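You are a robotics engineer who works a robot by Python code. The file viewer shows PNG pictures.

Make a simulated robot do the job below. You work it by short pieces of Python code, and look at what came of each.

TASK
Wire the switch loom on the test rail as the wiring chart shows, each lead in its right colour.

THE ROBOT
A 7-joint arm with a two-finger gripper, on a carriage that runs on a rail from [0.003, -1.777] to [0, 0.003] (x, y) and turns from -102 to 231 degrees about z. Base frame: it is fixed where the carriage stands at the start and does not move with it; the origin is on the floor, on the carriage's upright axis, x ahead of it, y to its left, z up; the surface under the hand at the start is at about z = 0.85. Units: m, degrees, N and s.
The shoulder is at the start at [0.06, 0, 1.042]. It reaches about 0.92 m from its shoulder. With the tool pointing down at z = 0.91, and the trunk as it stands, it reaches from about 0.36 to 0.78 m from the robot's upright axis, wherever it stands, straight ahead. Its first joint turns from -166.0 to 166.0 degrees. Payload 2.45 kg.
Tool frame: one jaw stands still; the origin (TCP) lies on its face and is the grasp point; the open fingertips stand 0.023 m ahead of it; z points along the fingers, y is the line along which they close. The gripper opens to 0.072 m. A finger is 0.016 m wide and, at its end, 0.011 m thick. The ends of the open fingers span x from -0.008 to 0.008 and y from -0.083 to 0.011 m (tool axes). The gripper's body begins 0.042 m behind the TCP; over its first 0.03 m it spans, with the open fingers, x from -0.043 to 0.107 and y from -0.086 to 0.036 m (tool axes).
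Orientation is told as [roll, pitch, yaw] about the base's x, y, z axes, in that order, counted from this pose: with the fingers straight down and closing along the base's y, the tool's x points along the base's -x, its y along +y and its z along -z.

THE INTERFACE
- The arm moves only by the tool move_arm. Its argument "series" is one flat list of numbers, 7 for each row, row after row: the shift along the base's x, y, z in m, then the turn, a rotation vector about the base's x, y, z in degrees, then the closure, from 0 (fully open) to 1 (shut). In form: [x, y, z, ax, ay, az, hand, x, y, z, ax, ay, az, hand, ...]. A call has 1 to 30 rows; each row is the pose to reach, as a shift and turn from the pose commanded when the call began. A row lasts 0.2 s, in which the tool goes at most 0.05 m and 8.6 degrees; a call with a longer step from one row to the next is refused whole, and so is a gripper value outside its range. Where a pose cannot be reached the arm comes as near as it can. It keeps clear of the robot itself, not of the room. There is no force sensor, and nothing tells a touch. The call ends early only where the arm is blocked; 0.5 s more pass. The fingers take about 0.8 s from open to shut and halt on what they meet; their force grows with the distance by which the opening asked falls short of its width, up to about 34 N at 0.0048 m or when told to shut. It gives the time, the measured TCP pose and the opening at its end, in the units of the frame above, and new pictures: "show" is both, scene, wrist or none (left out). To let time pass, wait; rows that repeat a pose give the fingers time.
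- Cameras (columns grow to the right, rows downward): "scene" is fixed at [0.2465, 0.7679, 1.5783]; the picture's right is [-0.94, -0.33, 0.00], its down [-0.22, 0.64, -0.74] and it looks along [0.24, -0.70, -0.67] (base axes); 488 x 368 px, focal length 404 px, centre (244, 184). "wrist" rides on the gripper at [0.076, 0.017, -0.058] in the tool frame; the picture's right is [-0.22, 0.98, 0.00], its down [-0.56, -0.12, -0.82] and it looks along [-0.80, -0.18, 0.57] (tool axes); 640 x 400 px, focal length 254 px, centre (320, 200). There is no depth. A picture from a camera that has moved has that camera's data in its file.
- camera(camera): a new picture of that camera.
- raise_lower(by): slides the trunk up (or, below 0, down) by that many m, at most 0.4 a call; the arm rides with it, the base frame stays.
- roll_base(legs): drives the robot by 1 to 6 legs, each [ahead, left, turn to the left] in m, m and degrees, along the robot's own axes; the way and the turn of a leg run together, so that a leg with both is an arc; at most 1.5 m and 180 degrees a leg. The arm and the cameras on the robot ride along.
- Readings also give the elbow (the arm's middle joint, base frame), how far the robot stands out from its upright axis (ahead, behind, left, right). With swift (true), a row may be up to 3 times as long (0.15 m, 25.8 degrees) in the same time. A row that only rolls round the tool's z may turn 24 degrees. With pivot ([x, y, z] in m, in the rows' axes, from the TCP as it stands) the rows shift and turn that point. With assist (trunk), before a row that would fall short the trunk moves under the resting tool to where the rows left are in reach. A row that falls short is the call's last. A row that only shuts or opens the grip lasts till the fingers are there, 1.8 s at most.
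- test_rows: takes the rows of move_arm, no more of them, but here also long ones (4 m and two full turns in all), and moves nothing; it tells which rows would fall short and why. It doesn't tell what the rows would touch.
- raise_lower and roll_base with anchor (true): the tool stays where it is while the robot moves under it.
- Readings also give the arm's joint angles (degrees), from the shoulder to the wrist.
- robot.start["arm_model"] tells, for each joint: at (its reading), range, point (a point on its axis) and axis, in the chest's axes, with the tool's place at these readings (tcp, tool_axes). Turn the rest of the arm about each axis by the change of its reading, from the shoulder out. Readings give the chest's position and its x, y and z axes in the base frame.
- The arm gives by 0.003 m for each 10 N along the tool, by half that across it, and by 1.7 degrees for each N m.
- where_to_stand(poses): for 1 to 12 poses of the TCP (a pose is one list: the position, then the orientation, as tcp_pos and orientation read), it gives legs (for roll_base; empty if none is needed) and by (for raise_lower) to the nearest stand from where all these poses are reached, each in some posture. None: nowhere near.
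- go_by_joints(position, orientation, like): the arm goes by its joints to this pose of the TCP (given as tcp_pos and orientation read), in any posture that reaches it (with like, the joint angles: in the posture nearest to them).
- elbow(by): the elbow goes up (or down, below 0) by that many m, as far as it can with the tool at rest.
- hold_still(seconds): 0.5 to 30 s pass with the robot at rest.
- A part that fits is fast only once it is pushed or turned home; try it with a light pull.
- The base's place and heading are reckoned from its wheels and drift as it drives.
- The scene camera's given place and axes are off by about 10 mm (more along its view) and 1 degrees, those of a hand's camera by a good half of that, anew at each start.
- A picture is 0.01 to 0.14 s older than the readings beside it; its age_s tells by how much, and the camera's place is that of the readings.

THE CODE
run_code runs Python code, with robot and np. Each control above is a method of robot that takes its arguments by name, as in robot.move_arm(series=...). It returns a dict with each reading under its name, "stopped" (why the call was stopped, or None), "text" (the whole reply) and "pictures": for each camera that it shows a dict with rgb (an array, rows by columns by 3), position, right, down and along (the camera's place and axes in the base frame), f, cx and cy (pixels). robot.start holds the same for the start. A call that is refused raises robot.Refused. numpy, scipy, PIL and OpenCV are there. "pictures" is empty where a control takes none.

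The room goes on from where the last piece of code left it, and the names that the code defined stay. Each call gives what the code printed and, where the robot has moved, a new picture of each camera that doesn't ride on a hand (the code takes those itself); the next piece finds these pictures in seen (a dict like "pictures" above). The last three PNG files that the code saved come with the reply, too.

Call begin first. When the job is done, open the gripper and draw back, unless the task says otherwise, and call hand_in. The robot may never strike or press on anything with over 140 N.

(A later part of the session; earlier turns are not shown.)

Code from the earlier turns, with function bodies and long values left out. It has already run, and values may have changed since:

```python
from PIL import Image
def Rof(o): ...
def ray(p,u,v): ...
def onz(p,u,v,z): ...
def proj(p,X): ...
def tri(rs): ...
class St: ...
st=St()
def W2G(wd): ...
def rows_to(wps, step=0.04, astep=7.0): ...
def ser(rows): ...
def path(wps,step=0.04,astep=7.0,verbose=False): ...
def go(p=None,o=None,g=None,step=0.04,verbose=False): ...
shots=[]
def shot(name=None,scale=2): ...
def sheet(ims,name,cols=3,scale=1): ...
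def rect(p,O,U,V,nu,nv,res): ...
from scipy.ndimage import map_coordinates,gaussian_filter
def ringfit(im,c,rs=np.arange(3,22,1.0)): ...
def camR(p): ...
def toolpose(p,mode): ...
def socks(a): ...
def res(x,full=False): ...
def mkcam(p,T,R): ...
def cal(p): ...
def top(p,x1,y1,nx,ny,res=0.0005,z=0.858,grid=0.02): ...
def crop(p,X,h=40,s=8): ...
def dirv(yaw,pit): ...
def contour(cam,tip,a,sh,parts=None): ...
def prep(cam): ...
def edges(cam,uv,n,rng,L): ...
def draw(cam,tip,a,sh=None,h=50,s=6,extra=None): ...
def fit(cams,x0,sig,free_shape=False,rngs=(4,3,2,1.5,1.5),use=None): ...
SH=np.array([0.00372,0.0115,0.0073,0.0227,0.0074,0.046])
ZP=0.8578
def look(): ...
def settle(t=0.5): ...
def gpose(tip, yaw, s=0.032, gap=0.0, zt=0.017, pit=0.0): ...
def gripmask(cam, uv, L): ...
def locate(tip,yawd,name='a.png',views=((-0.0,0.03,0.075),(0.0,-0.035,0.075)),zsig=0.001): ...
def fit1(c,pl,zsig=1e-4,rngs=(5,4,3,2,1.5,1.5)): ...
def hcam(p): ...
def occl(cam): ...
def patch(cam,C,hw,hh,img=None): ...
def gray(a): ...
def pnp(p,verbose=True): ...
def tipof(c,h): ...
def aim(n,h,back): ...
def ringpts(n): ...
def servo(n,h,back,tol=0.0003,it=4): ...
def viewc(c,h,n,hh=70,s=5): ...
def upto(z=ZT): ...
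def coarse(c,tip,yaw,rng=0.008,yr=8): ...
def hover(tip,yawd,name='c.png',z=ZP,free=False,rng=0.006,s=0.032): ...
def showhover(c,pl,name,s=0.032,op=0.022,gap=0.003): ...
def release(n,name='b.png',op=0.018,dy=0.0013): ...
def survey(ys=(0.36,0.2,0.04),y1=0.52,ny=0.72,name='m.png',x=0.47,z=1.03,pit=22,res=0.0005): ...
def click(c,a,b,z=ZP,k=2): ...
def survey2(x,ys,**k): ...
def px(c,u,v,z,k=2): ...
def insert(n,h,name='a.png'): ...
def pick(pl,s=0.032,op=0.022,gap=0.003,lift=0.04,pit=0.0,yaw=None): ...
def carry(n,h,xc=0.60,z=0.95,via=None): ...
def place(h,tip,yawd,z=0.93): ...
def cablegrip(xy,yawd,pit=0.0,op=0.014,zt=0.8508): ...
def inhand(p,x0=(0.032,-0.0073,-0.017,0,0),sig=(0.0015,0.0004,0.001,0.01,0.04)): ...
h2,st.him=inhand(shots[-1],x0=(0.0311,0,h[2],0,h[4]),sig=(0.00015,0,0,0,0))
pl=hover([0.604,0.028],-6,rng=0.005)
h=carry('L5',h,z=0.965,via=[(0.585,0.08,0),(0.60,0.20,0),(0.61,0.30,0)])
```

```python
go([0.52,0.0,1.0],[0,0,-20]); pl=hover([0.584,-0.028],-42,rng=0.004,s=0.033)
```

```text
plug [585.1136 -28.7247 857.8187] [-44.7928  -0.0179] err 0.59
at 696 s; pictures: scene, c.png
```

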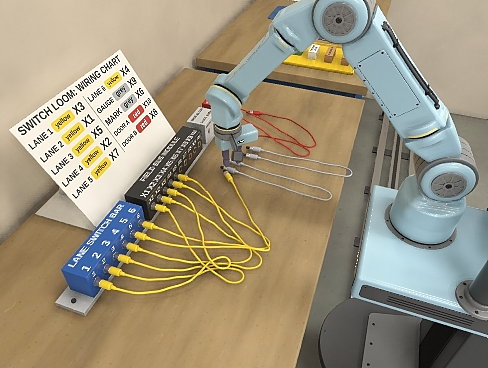

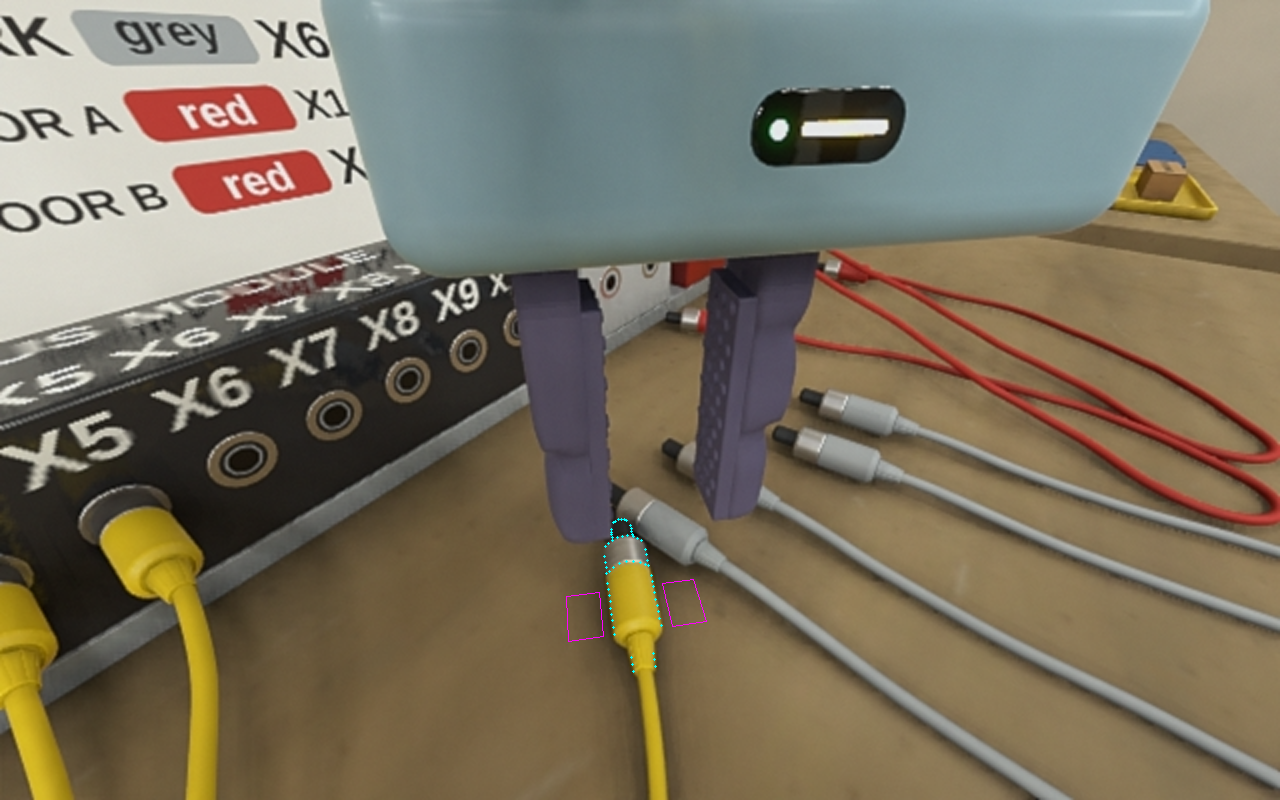

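```python
h=pick(pl,s=0.033,lift=0.03)
h=carry('X7',h,z=0.935,via=[(0.59,0.02,-15)])
insert('X7',h); release('X7')
go([0.54,-0.09,0.98]); pl=hover([0.562,-0.117],1,rng=0.004)
```

```text
down err [0.5279 0.7555 0.1813]
grip 0.0133
 cands [(np.float64(24.8), np.float64(-15.83), np.float64(0.9)), (np.float64(25.0), np.float64(-15.76), np.float64(1.1)), (np.float64(25.1), np.float64(-15.71), np.float64(1.2)), (np.float64(25.2), np.float64(-15.65), np.float64(1.3))]
in hand [ 32.6522  -7.3682 -15.649 ] [0.0229 1.3293] err 0.47
 cands [(np.float64(27.8), np.float64(-15.04), np.float64(2.5)), (np.float64(27.9), np.float64(-14.96), np.float64(2.7)), (np.float64(27.1), np.float64(-14.9), np.float64(2.9)), (np.float64(27.8), np.float64(-14.88), np.float64(2.9))]
in hand [ 32.5603  -7.3768 -14.9624] [0.0152 2.7147] err 0.45
pnp n=10 rms 0.20 shift [-0.54  0.07 -0.63] | err [-0.   -0.29 -1.09]
 d -1.5 tip [-2.25 -0.19 -0.21] lag [ 0.78 -0.06 -0.47] [0.0, 2.5, 0.0] 0.0133
 d 4.8 tip [ 2.99 -0.14  0.23] lag [ 1.83 -0.05 -0.81] [0.0, 2.5, -0.1] 0.0133
 d 15.3 tip [11.6  -0.12  0.19] lag [ 3.57 -0.1  -0.57] [0.0, 3.0, -0.3] 0.0133
 d 16.3 tip [11.58 -0.13  0.17] lag [ 4.55 -0.11 -0.63] [0.0, 3.2, -0.3] 0.0133
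 d 10.5 tip [11.62 -0.08  0.22] lag [-1.01 -0.04 -0.29] [-0.1, 2.4, -0.1] 0.0133
seated X7 [12.22 -0.05  0.23] [ 0.0117 -0.7306] 0.55
plug [ 562.1431 -116.1453  857.8075] [ 2.8632 -0.0752] err 0.52
at 723 s; pictures: scene, a.png, b.png, c.png
```

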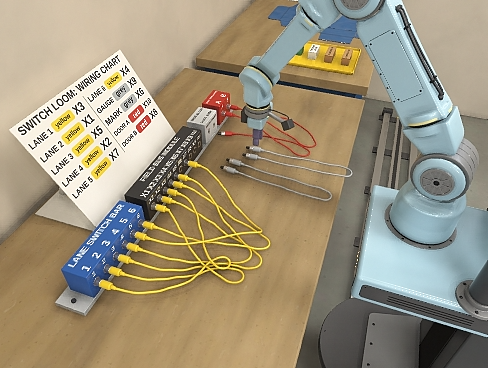

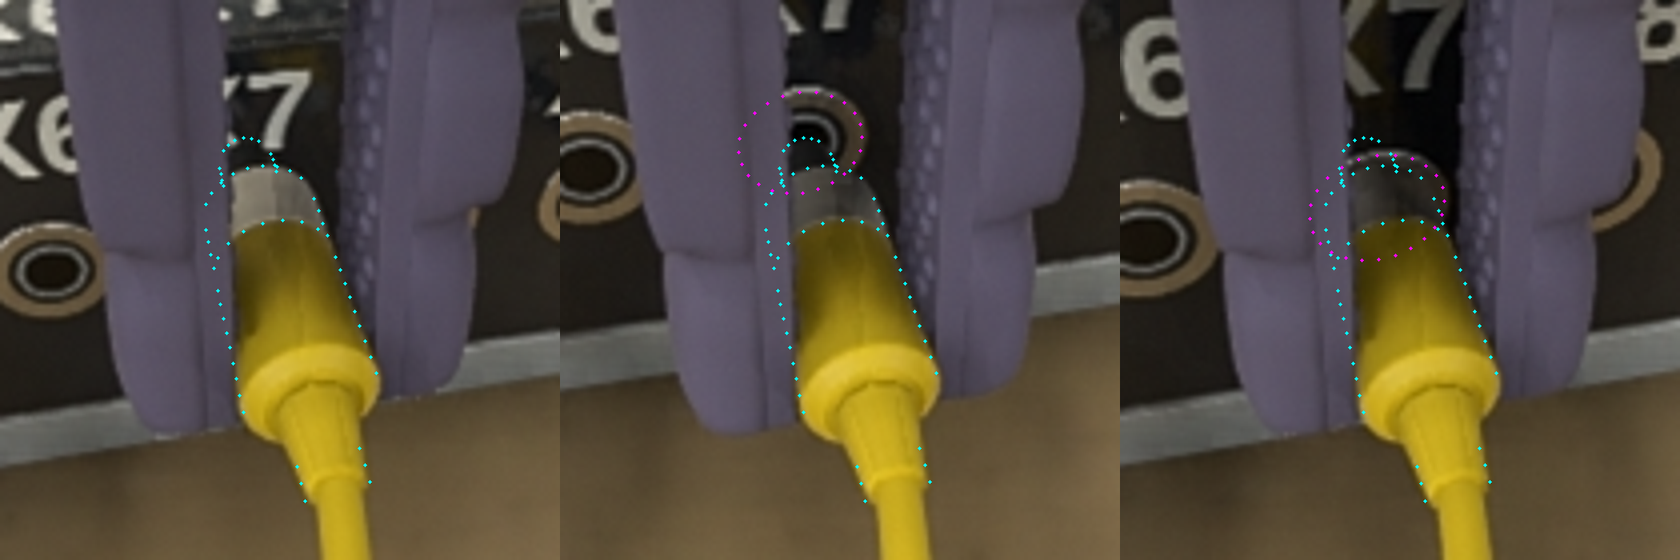

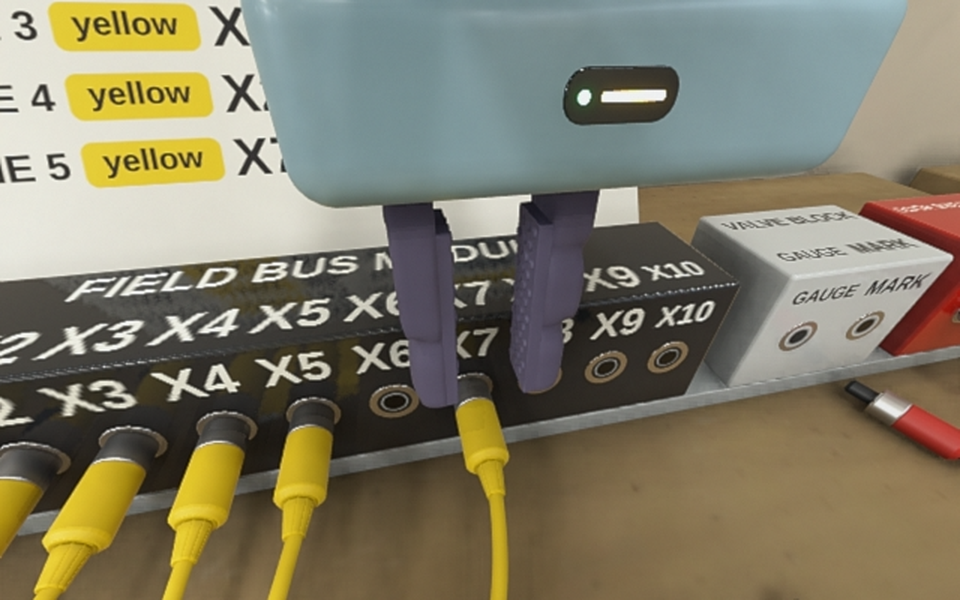

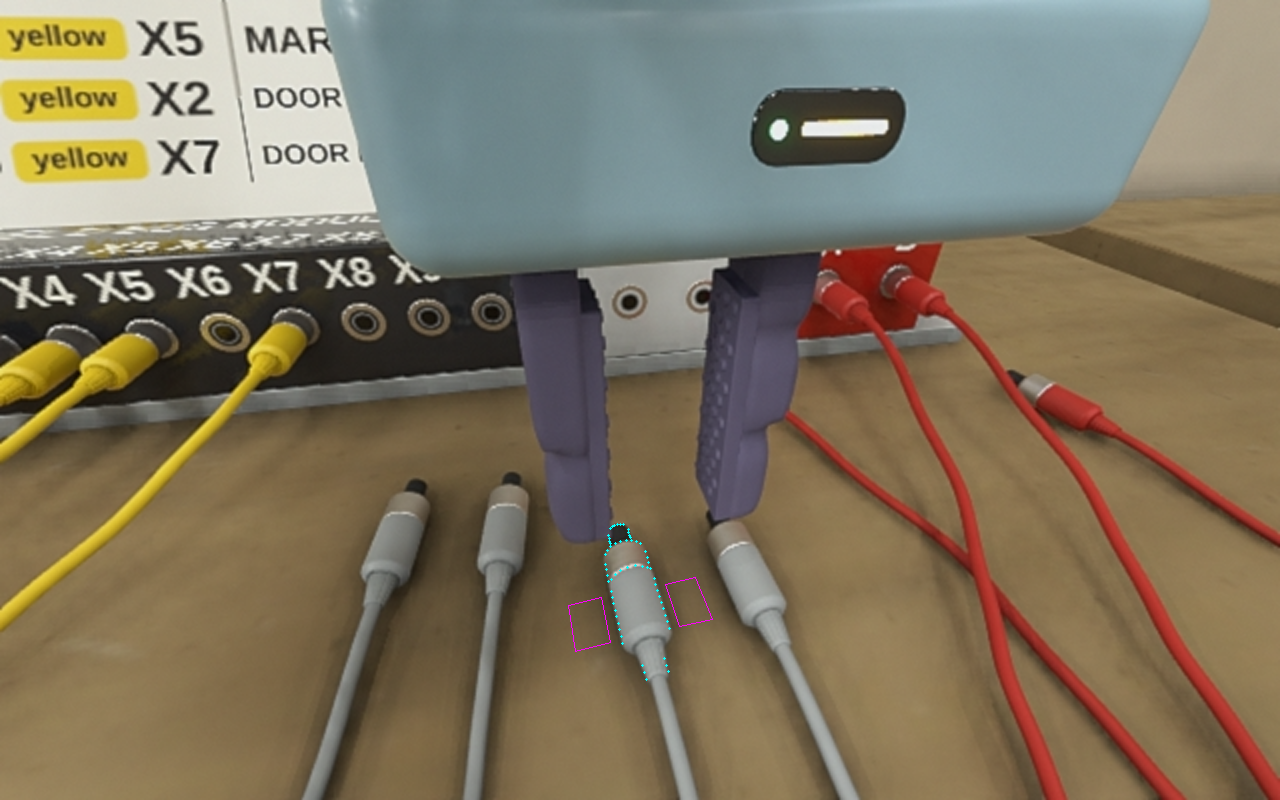

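```python
h=pick(pl,lift=0.03)
h=carry('X6',h,z=0.95,via=[(0.56,-0.06,0),(0.60,0.03,0)])
insert('X6',h); release('X6',op=0.0175,dy=0.0012)
go([0.5,0.0,1.0]); survey(ys=(0.0,-0.18),y1=0.16,ny=0.56,x=0.47)
```

```text
down err [-0.3735  0.5539  0.0925]
grip 0.0133
 cands [(np.float64(14.6), np.float64(-16.81), np.float64(0.5)), (np.float64(15.0), np.float64(-16.73), np.float64(0.7)), (np.float64(15.1), np.float64(-16.63), np.float64(1.0)), (np.float64(15.2), np.float64(-16.54), np.float64(1.2))]
in hand [ 31.8605  -7.3419 -16.5376] [-0.0053  1.2372] err 0.35
 cands [(np.float64(21.2), np.float64(-15.91), np.float64(2.4)), (np.float64(21.3), np.float64(-15.81), np.float64(2.7)), (np.float64(21.2), np.float64(-15.71), np.float64(3.0)), (np.float64(21.2), np.float64(-15.62), np.float64(3.2))]
in hand [ 31.7971  -7.3697 -15.8067] [0.0088 2.7081] err 0.47
pnp n=10 rms 0.23 shift [-0.03  0.47 -0.46] | err [ 0.17 -0.01 -0.14]
 d -1.5 tip [-1.8  -0.29  0.09] lag [ 0.41  0.32 -0.16] [0.1, 2.6, 0.0] 0.0133
 d 4.8 tip [4.51 0.08 0.81] lag [ 0.38  0.1  -0.97] [0.2, 2.7, 0.0] 0.0133
 d 15.2 tip [11.54  0.03  0.63] lag [ 3.64  0.07 -0.5 ] [0.2, 3.1, -0.1] 0.0133
 d 16.2 tip [11.73  0.05  0.49] lag [ 4.39 -0.04 -0.43] [0.2, 3.1, -0.3] 0.0133
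 d 10.6 tip [11.7   0.06  0.59] lag [-0.92  0.07 -0.14] [0.2, 2.5, -0.1] 0.0133
seated X6 [12.35 -0.08  0.28] [-0.1344 -1.1515] 0.55
at 753 s; pictures: scene, a.png, b.png, m.png
```

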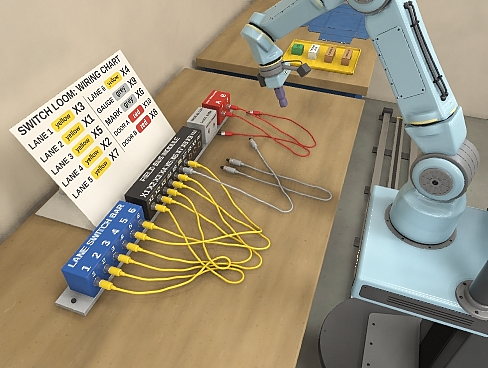

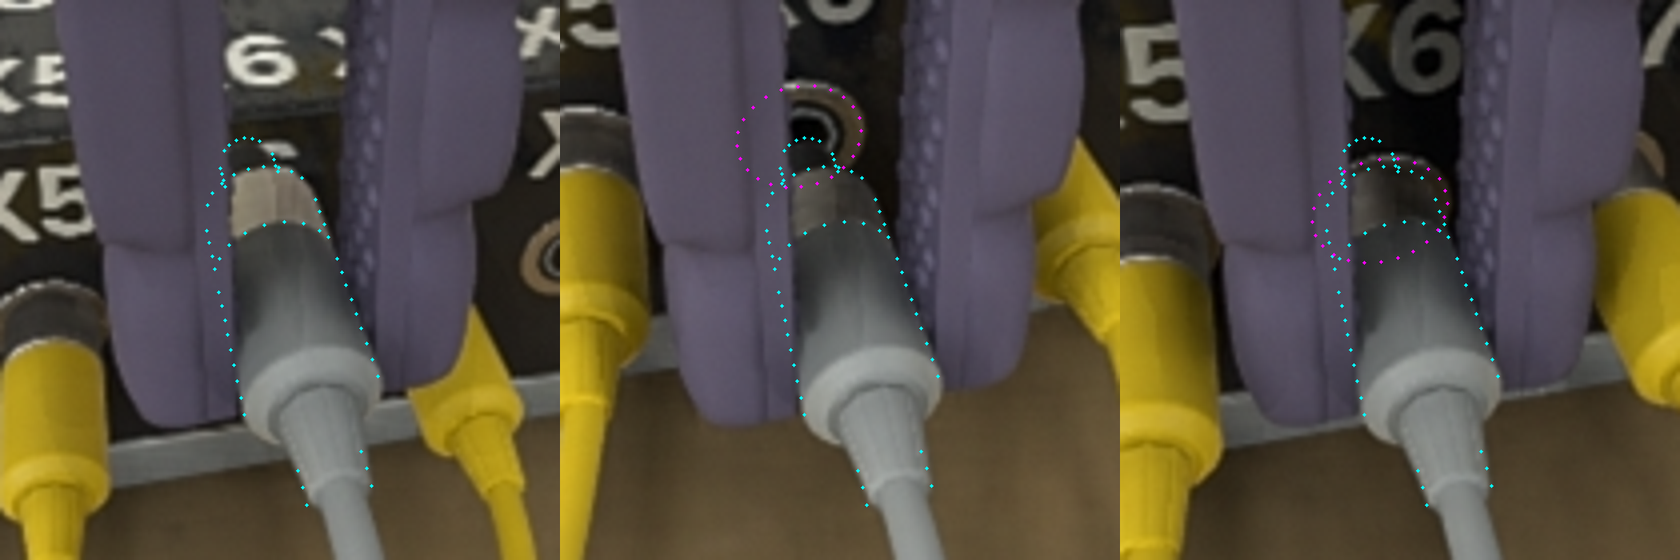

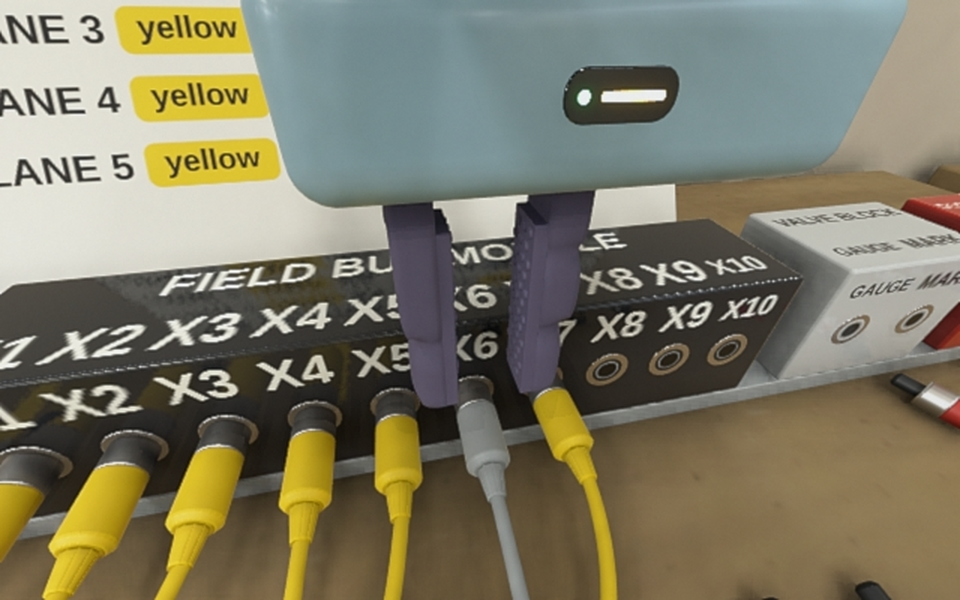

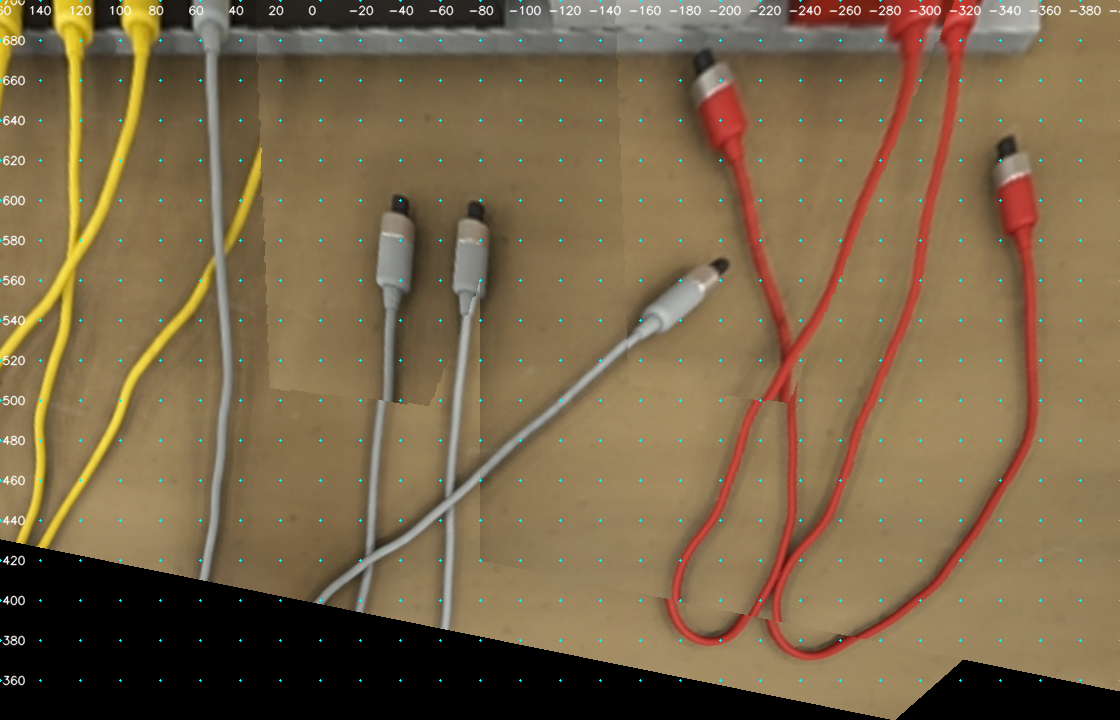

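```python
go([0.54,-0.03,0.98],[0,0,0]); pl=hover([0.601,-0.040],-4,rng=0.004)
```

```text
plug [600.9734 -40.1162 857.8108] [-4.8292 -0.0793] err 0.59
at 757 s; pictures: scene, c.png
```

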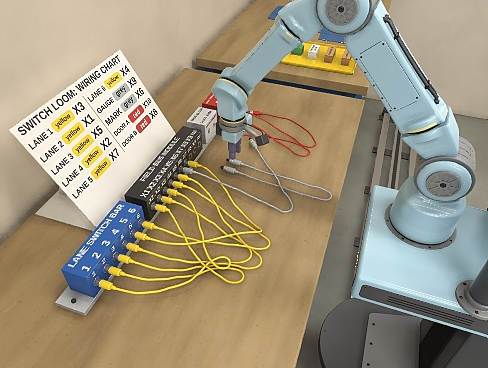

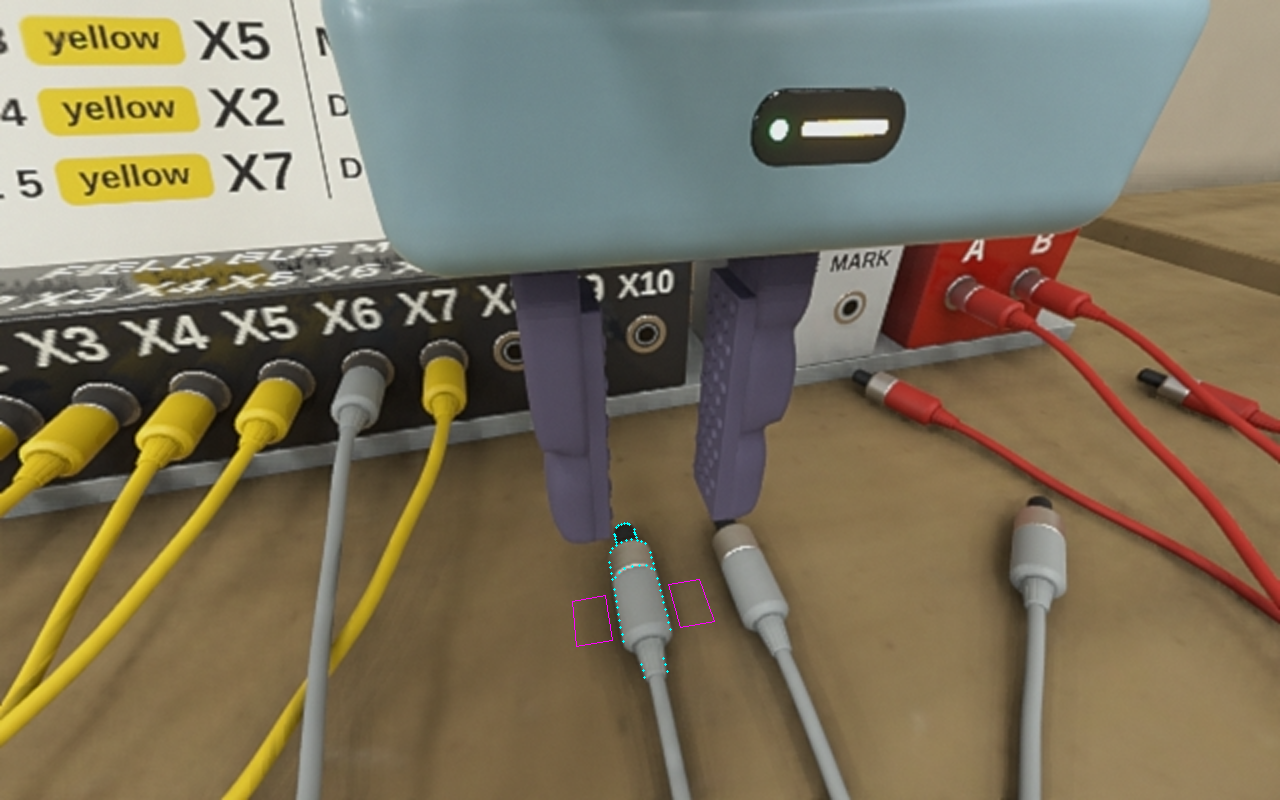

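```python
h=pick(pl,lift=0.025)
h=carry('X9',h,z=0.92)
insert('X9',h); release('X9')
go([0.54,-0.08,0.98],[0,10,0],0.0); settle(2); st.hc=pnp(shot('c.png'))
```

```text
down err [ 0.6226  0.9514 -0.3108]
grip 0.0134
 cands [(np.float64(17.1), np.float64(-15.5), np.float64(1.1)), (np.float64(17.2), np.float64(-15.44), np.float64(1.3)), (np.float64(17.3), np.float64(-15.37), np.float64(1.4)), (np.float64(17.4), np.float64(-15.28), np.float64(1.7))]
in hand [ 31.3929  -7.3482 -15.285 ] [-0.0026  1.6735] err 0.41
 cands [(np.float64(20.2), np.float64(-14.93), np.float64(2.4)), (np.float64(21.2), np.float64(-14.86), np.float64(2.6)), (np.float64(21.1), np.float64(-14.78), np.float64(2.8)), (np.float64(18.4), np.float64(-12.51), np.float64(7.9))]
in hand [ 31.3597  -7.3569 -14.8588] [-0.0072  2.6313] err 0.45
pnp n=6 rms 0.22 shift [ 0.29 -0.23  0.57] | err [-0.11 -1.24 -0.61]
 d -1.5 tip [-1.57 -0.3   0.51] lag [ 0.07 -0.56 -0.84] [0.0, 2.4, 0.1] 0.0134
 d 4.8 tip [ 3.17 -0.21  1.06] lag [ 1.58 -0.45 -1.76] [0.2, 2.6, 0.1] 0.0134
 d 15.4 tip [11.37 -0.12  0.87] lag [ 3.81 -0.42 -0.86] [0.0, 3.0, -0.1] 0.0134
 d 16.4 tip [11.42 -0.1   0.85] lag [ 4.75 -0.48 -0.85] [0.0, 3.0, -0.2] 0.0134
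 d 10.4 tip [11.41 -0.1   0.9 ] lag [-0.95 -0.31 -0.52] [0.0, 2.2, 0.2] 0.0134
seated X9 [12.34 -0.06  0.3 ] [ 0.5245 -1.2201] 0.59
pnp n=7 rms 0.05 shift [-0.67  0.36 -0.66] |
at 783 s; pictures: scene, a.png, b.png, c.png
```

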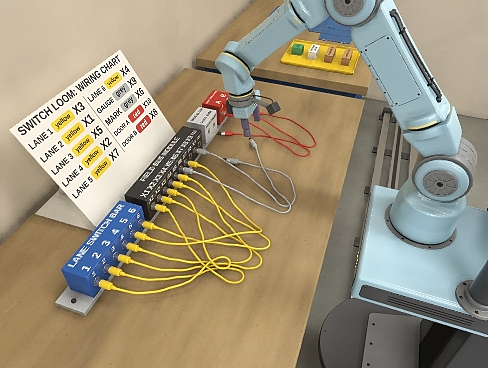

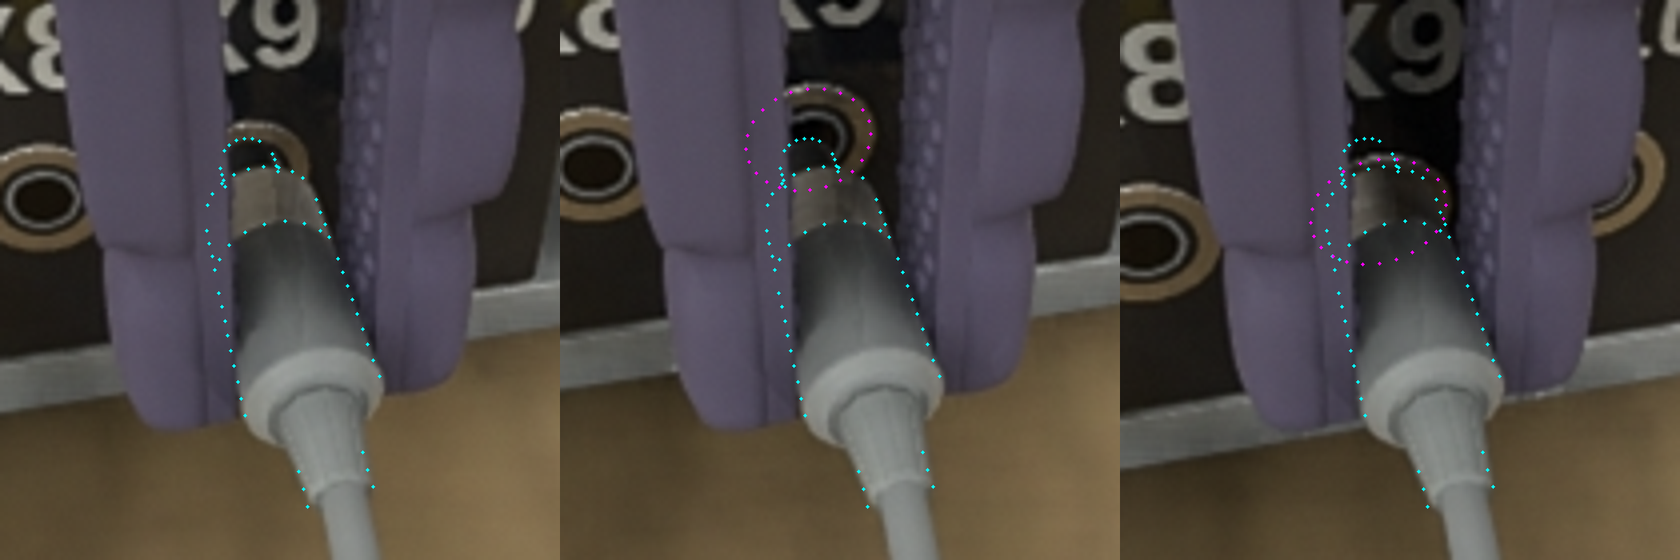

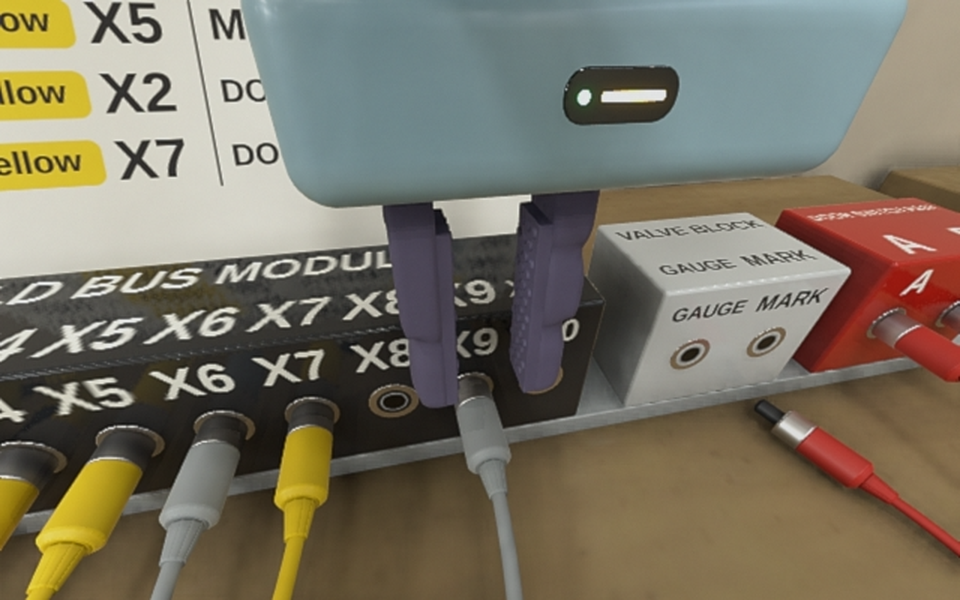

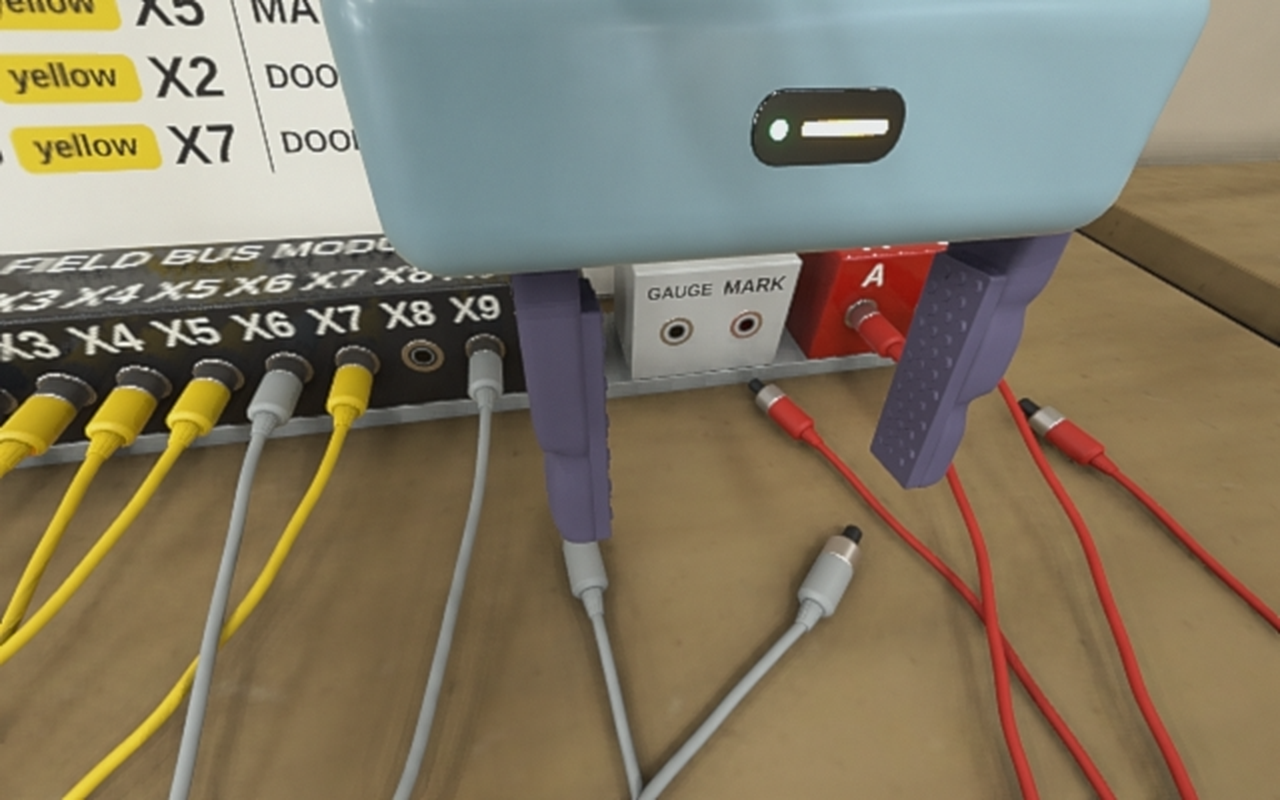

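```python
q=click(st.hc,(580,540),(596,615)); tip=px(st.hc,596,615,ZP)+dirv(q[3],0)*0.056; print(tip,np.degrees(q[3]))
pl=hover(tip[:2],np.degrees(q[3]),rng=0.006)
```

```text
[ 0.6084 -0.0753  0.8578] 3.6291465666014058
plug [607.5586 -74.5697 857.8045] [ 4.7461 -0.0821] err 0.53
at 785 s; pictures: scene, c.png
```

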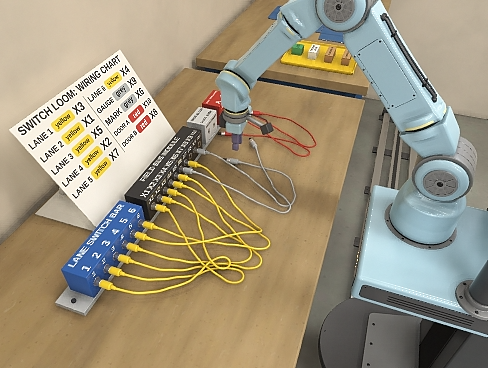

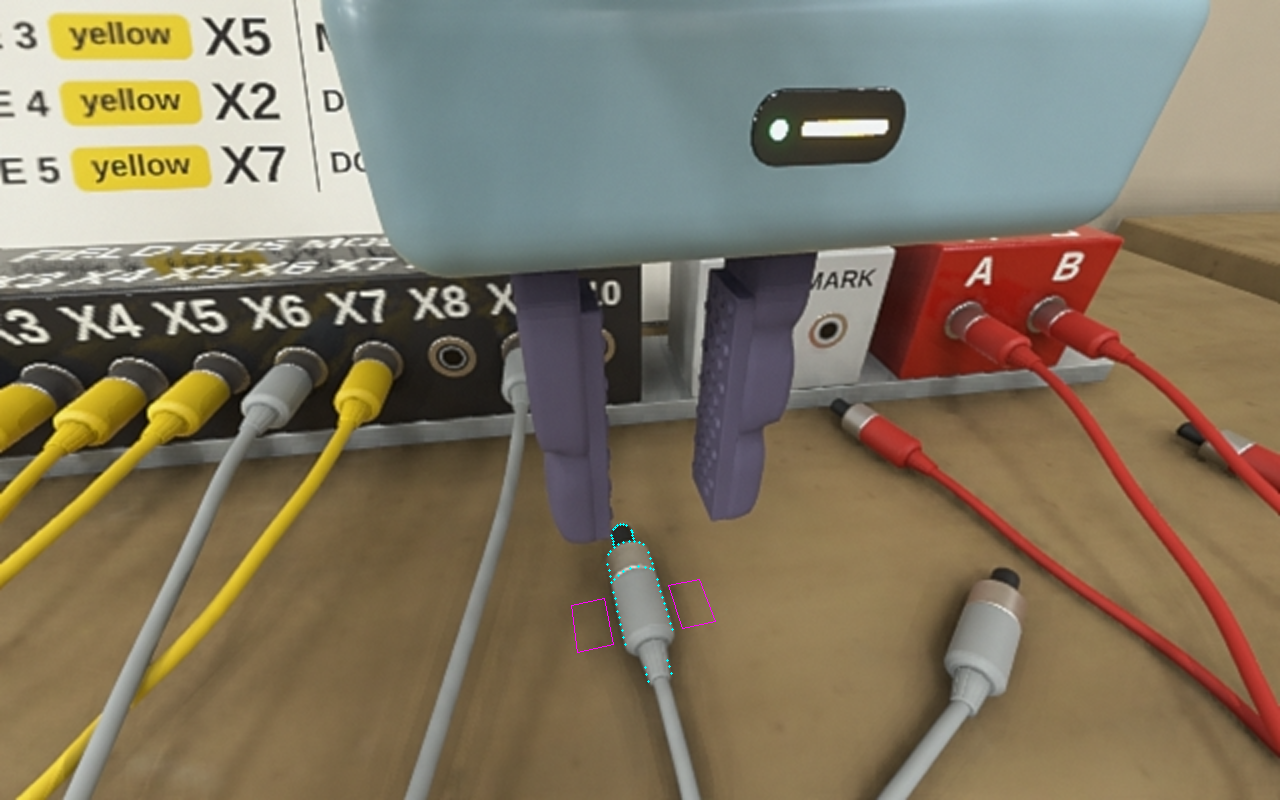

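```python
h=pick(pl,lift=0.025)
h=carry('GAUGE',h,z=0.92); h[2]-=0.0004
insert('GAUGE',h); release('GAUGE')
go([0.5,-0.12,1.0]); survey(ys=(-0.1,-0.26),y1=0.10,ny=0.54,x=0.47)
```

```text
down err [ 0.5101  0.5454 -0.3045]
grip 0.0134
 cands [(np.float64(18.4), np.float64(-16.22), np.float64(1.1)), (np.float64(19.4), np.float64(-16.15), np.float64(1.3)), (np.float64(19.5), np.float64(-16.08), np.float64(1.5)), (np.float64(19.6), np.float64(-16.01), np.float64(1.7))]
in hand [ 31.3226  -7.3562 -16.0064] [0.0053 1.6724] err 0.41
 cands [(np.float64(16.3), np.float64(-15.88), np.float64(2.0)), (np.float64(16.4), np.float64(-15.82), np.float64(2.2)), (np.float64(16.5), np.float64(-15.75), np.float64(2.4)), (np.float64(16.6), np.float64(-15.67), np.float64(2.6))]
in hand [ 31.3061  -7.3513 -15.6743] [0.0026 2.6309] err 0.27
pnp n=5 rms 0.21 shift [-0.01  0.11  0.47] | err [ 0.85 -0.53  0.33]
 d -1.5 tip [-1.85 -0.02 -0.27] lag [ 0.74 -0.42  0.46] [0.1, 2.7, -0.2] 0.0134
 d 4.8 tip [ 3.71 -0.13  0.37] lag [ 1.43 -0.3  -0.13] [0.0, 2.8, -0.1] 0.0135
 d 15.0 tip [11.86 -0.07  0.06] lag [ 3.33 -0.33  0.11] [-0.1, 3.1, -0.3] 0.0136
 d 16.0 tip [11.83 -0.09  0.07] lag [ 4.34 -0.3   0.07] [0.0, 3.2, -0.3] 0.0136
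 d 10.4 tip [11.85 -0.08  0.17] lag [-0.95 -0.13  0.36] [0.1, 2.4, 0.1] 0.0132
seated GAUGE [13.19 -0.04  0.12] [ 0.2918 -0.0463] 0.37
at 813 s; pictures: scene, a.png, b.png, m.png
```

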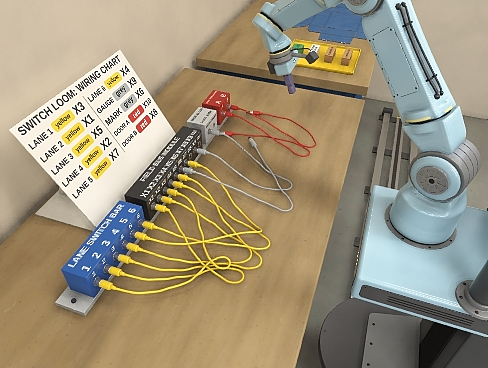

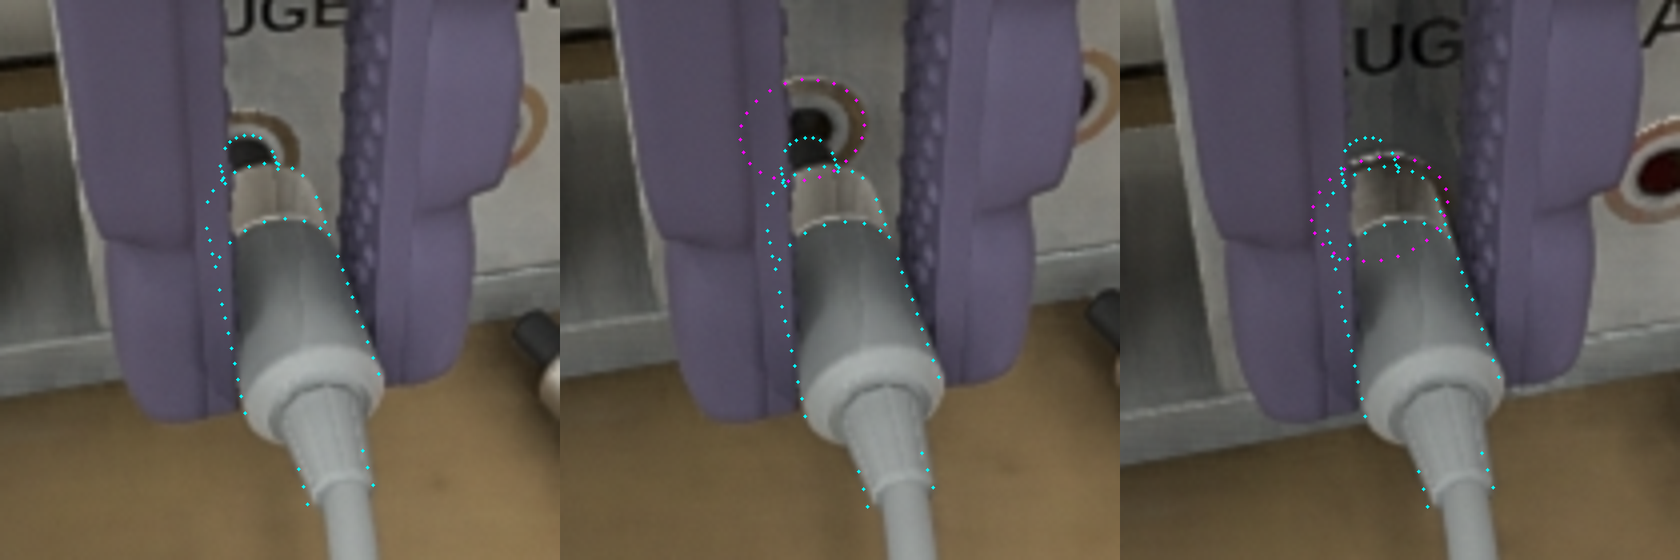

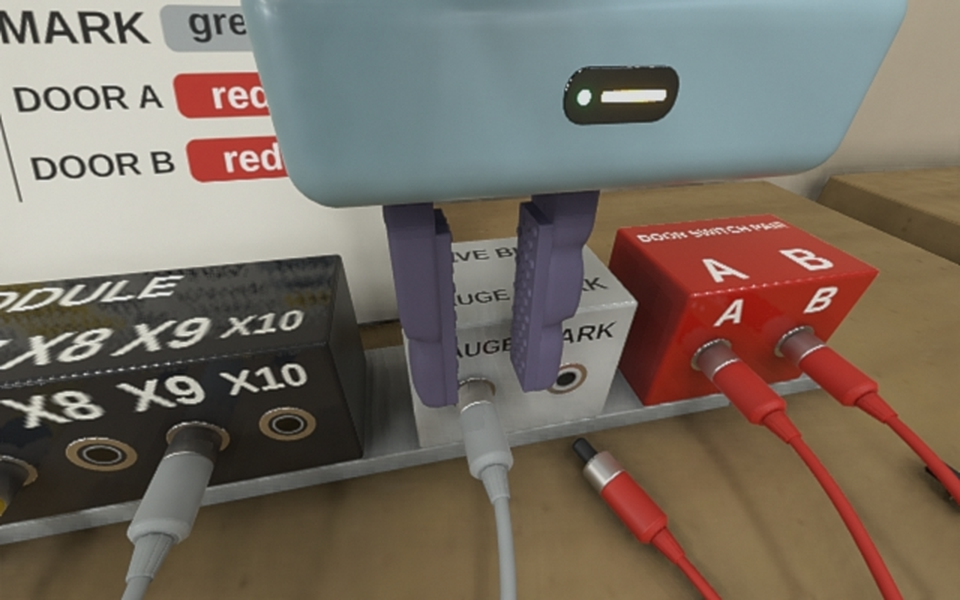

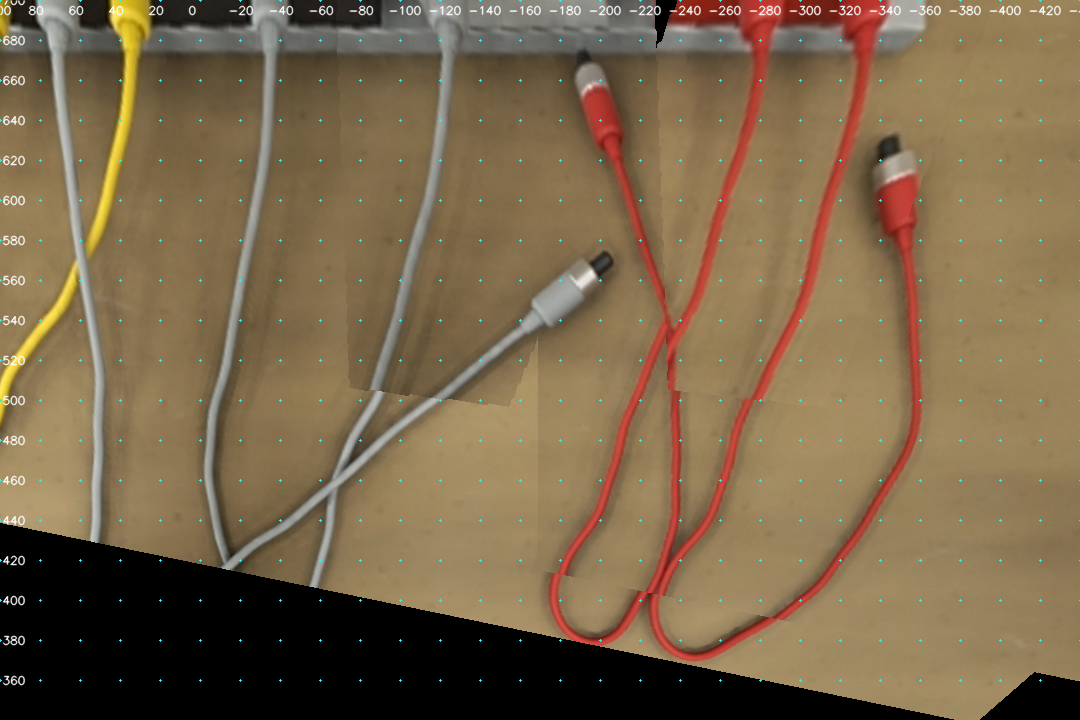

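```python
go([0.56,-0.2,0.99],[0,0,10]); pl=hover([0.672,-0.191],17,rng=0.004)
```

```text
plug [ 672.4099 -189.9754  857.8188] [19.0786  0.0313] err 0.66
at 816 s; pictures: scene, c.png
```

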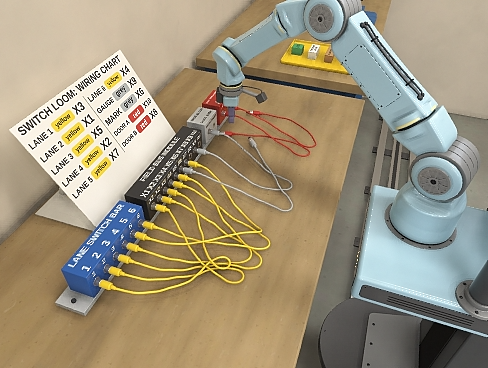

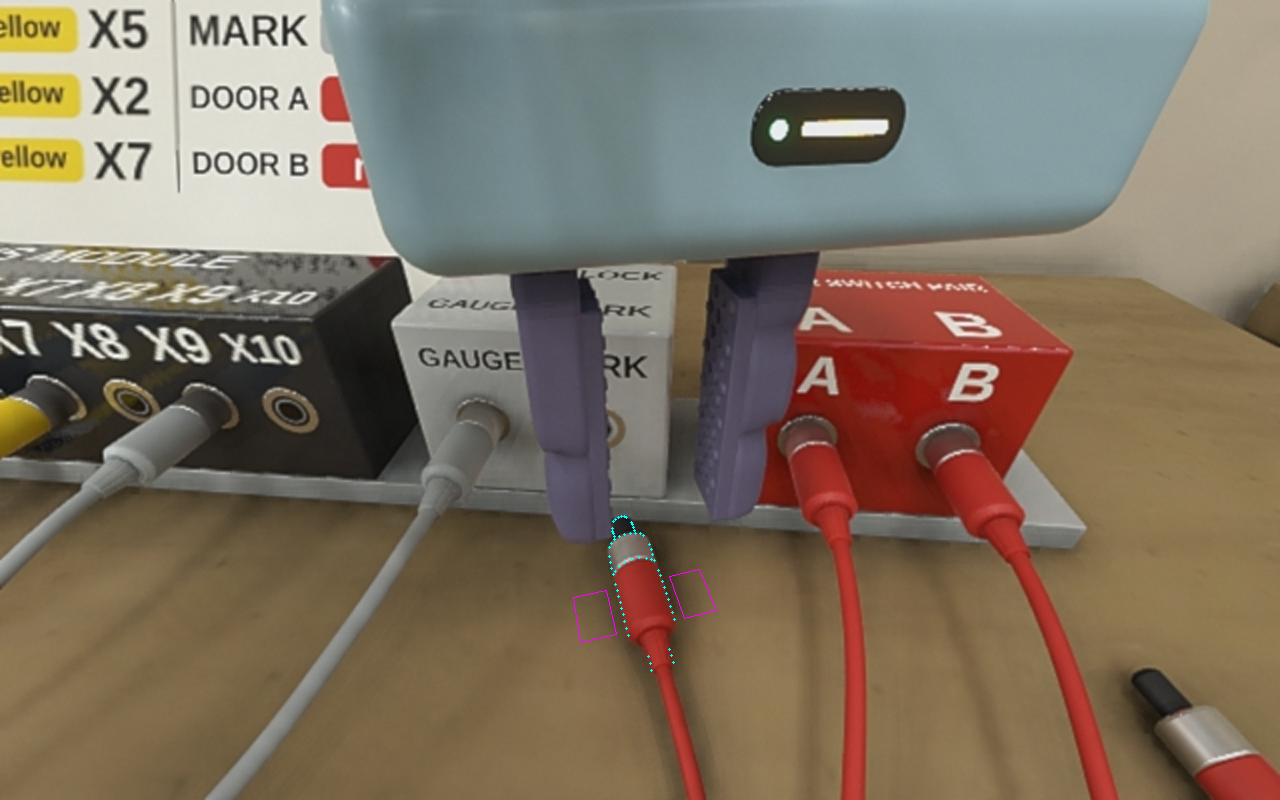

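```python
h=pick(pl,s=0.034,op=0.026,gap=0.0055,lift=0.008,pit=-14,yaw=6)
go(st.p+[-0.012,0,0.004]); 
h=carry('X10',h,z=0.955,via=[(0.625,-0.16,0),(0.625,-0.07,0)])
Image.fromarray(st.him).save('a.png'); shot('b.png')
```

```text
down err [0.0981 1.2248 0.129 ]
grip 0.0132
 cands [(np.float64(26.7), np.float64(-25.41), np.float64(-12.1)), (np.float64(26.8), np.float64(-25.26), np.float64(-11.9)), (np.float64(26.8), np.float64(-25.14), np.float64(-11.7)), (np.float64(26.8), np.float64(-25.02), np.float64(-11.5))]
in hand [ 32.0901  -7.3588 -25.0161] [ -0.009  -11.5172] err 0.63
 cands [(np.float64(28.6), np.float64(-24.69), np.float64(-11.1)), (np.float64(28.6), np.float64(-24.65), np.float64(-11.1)), (np.float64(28.7), np.float64(-24.57), np.float64(-10.8)), (np.float64(28.7), np.float64(-24.51), np.float64(-10.7))]
in hand [ 32.0227  -7.3772 -24.515 ] [  0.0091 -10.7071] err 0.70
at 829 s; pictures: scene, a.png, b.png
```

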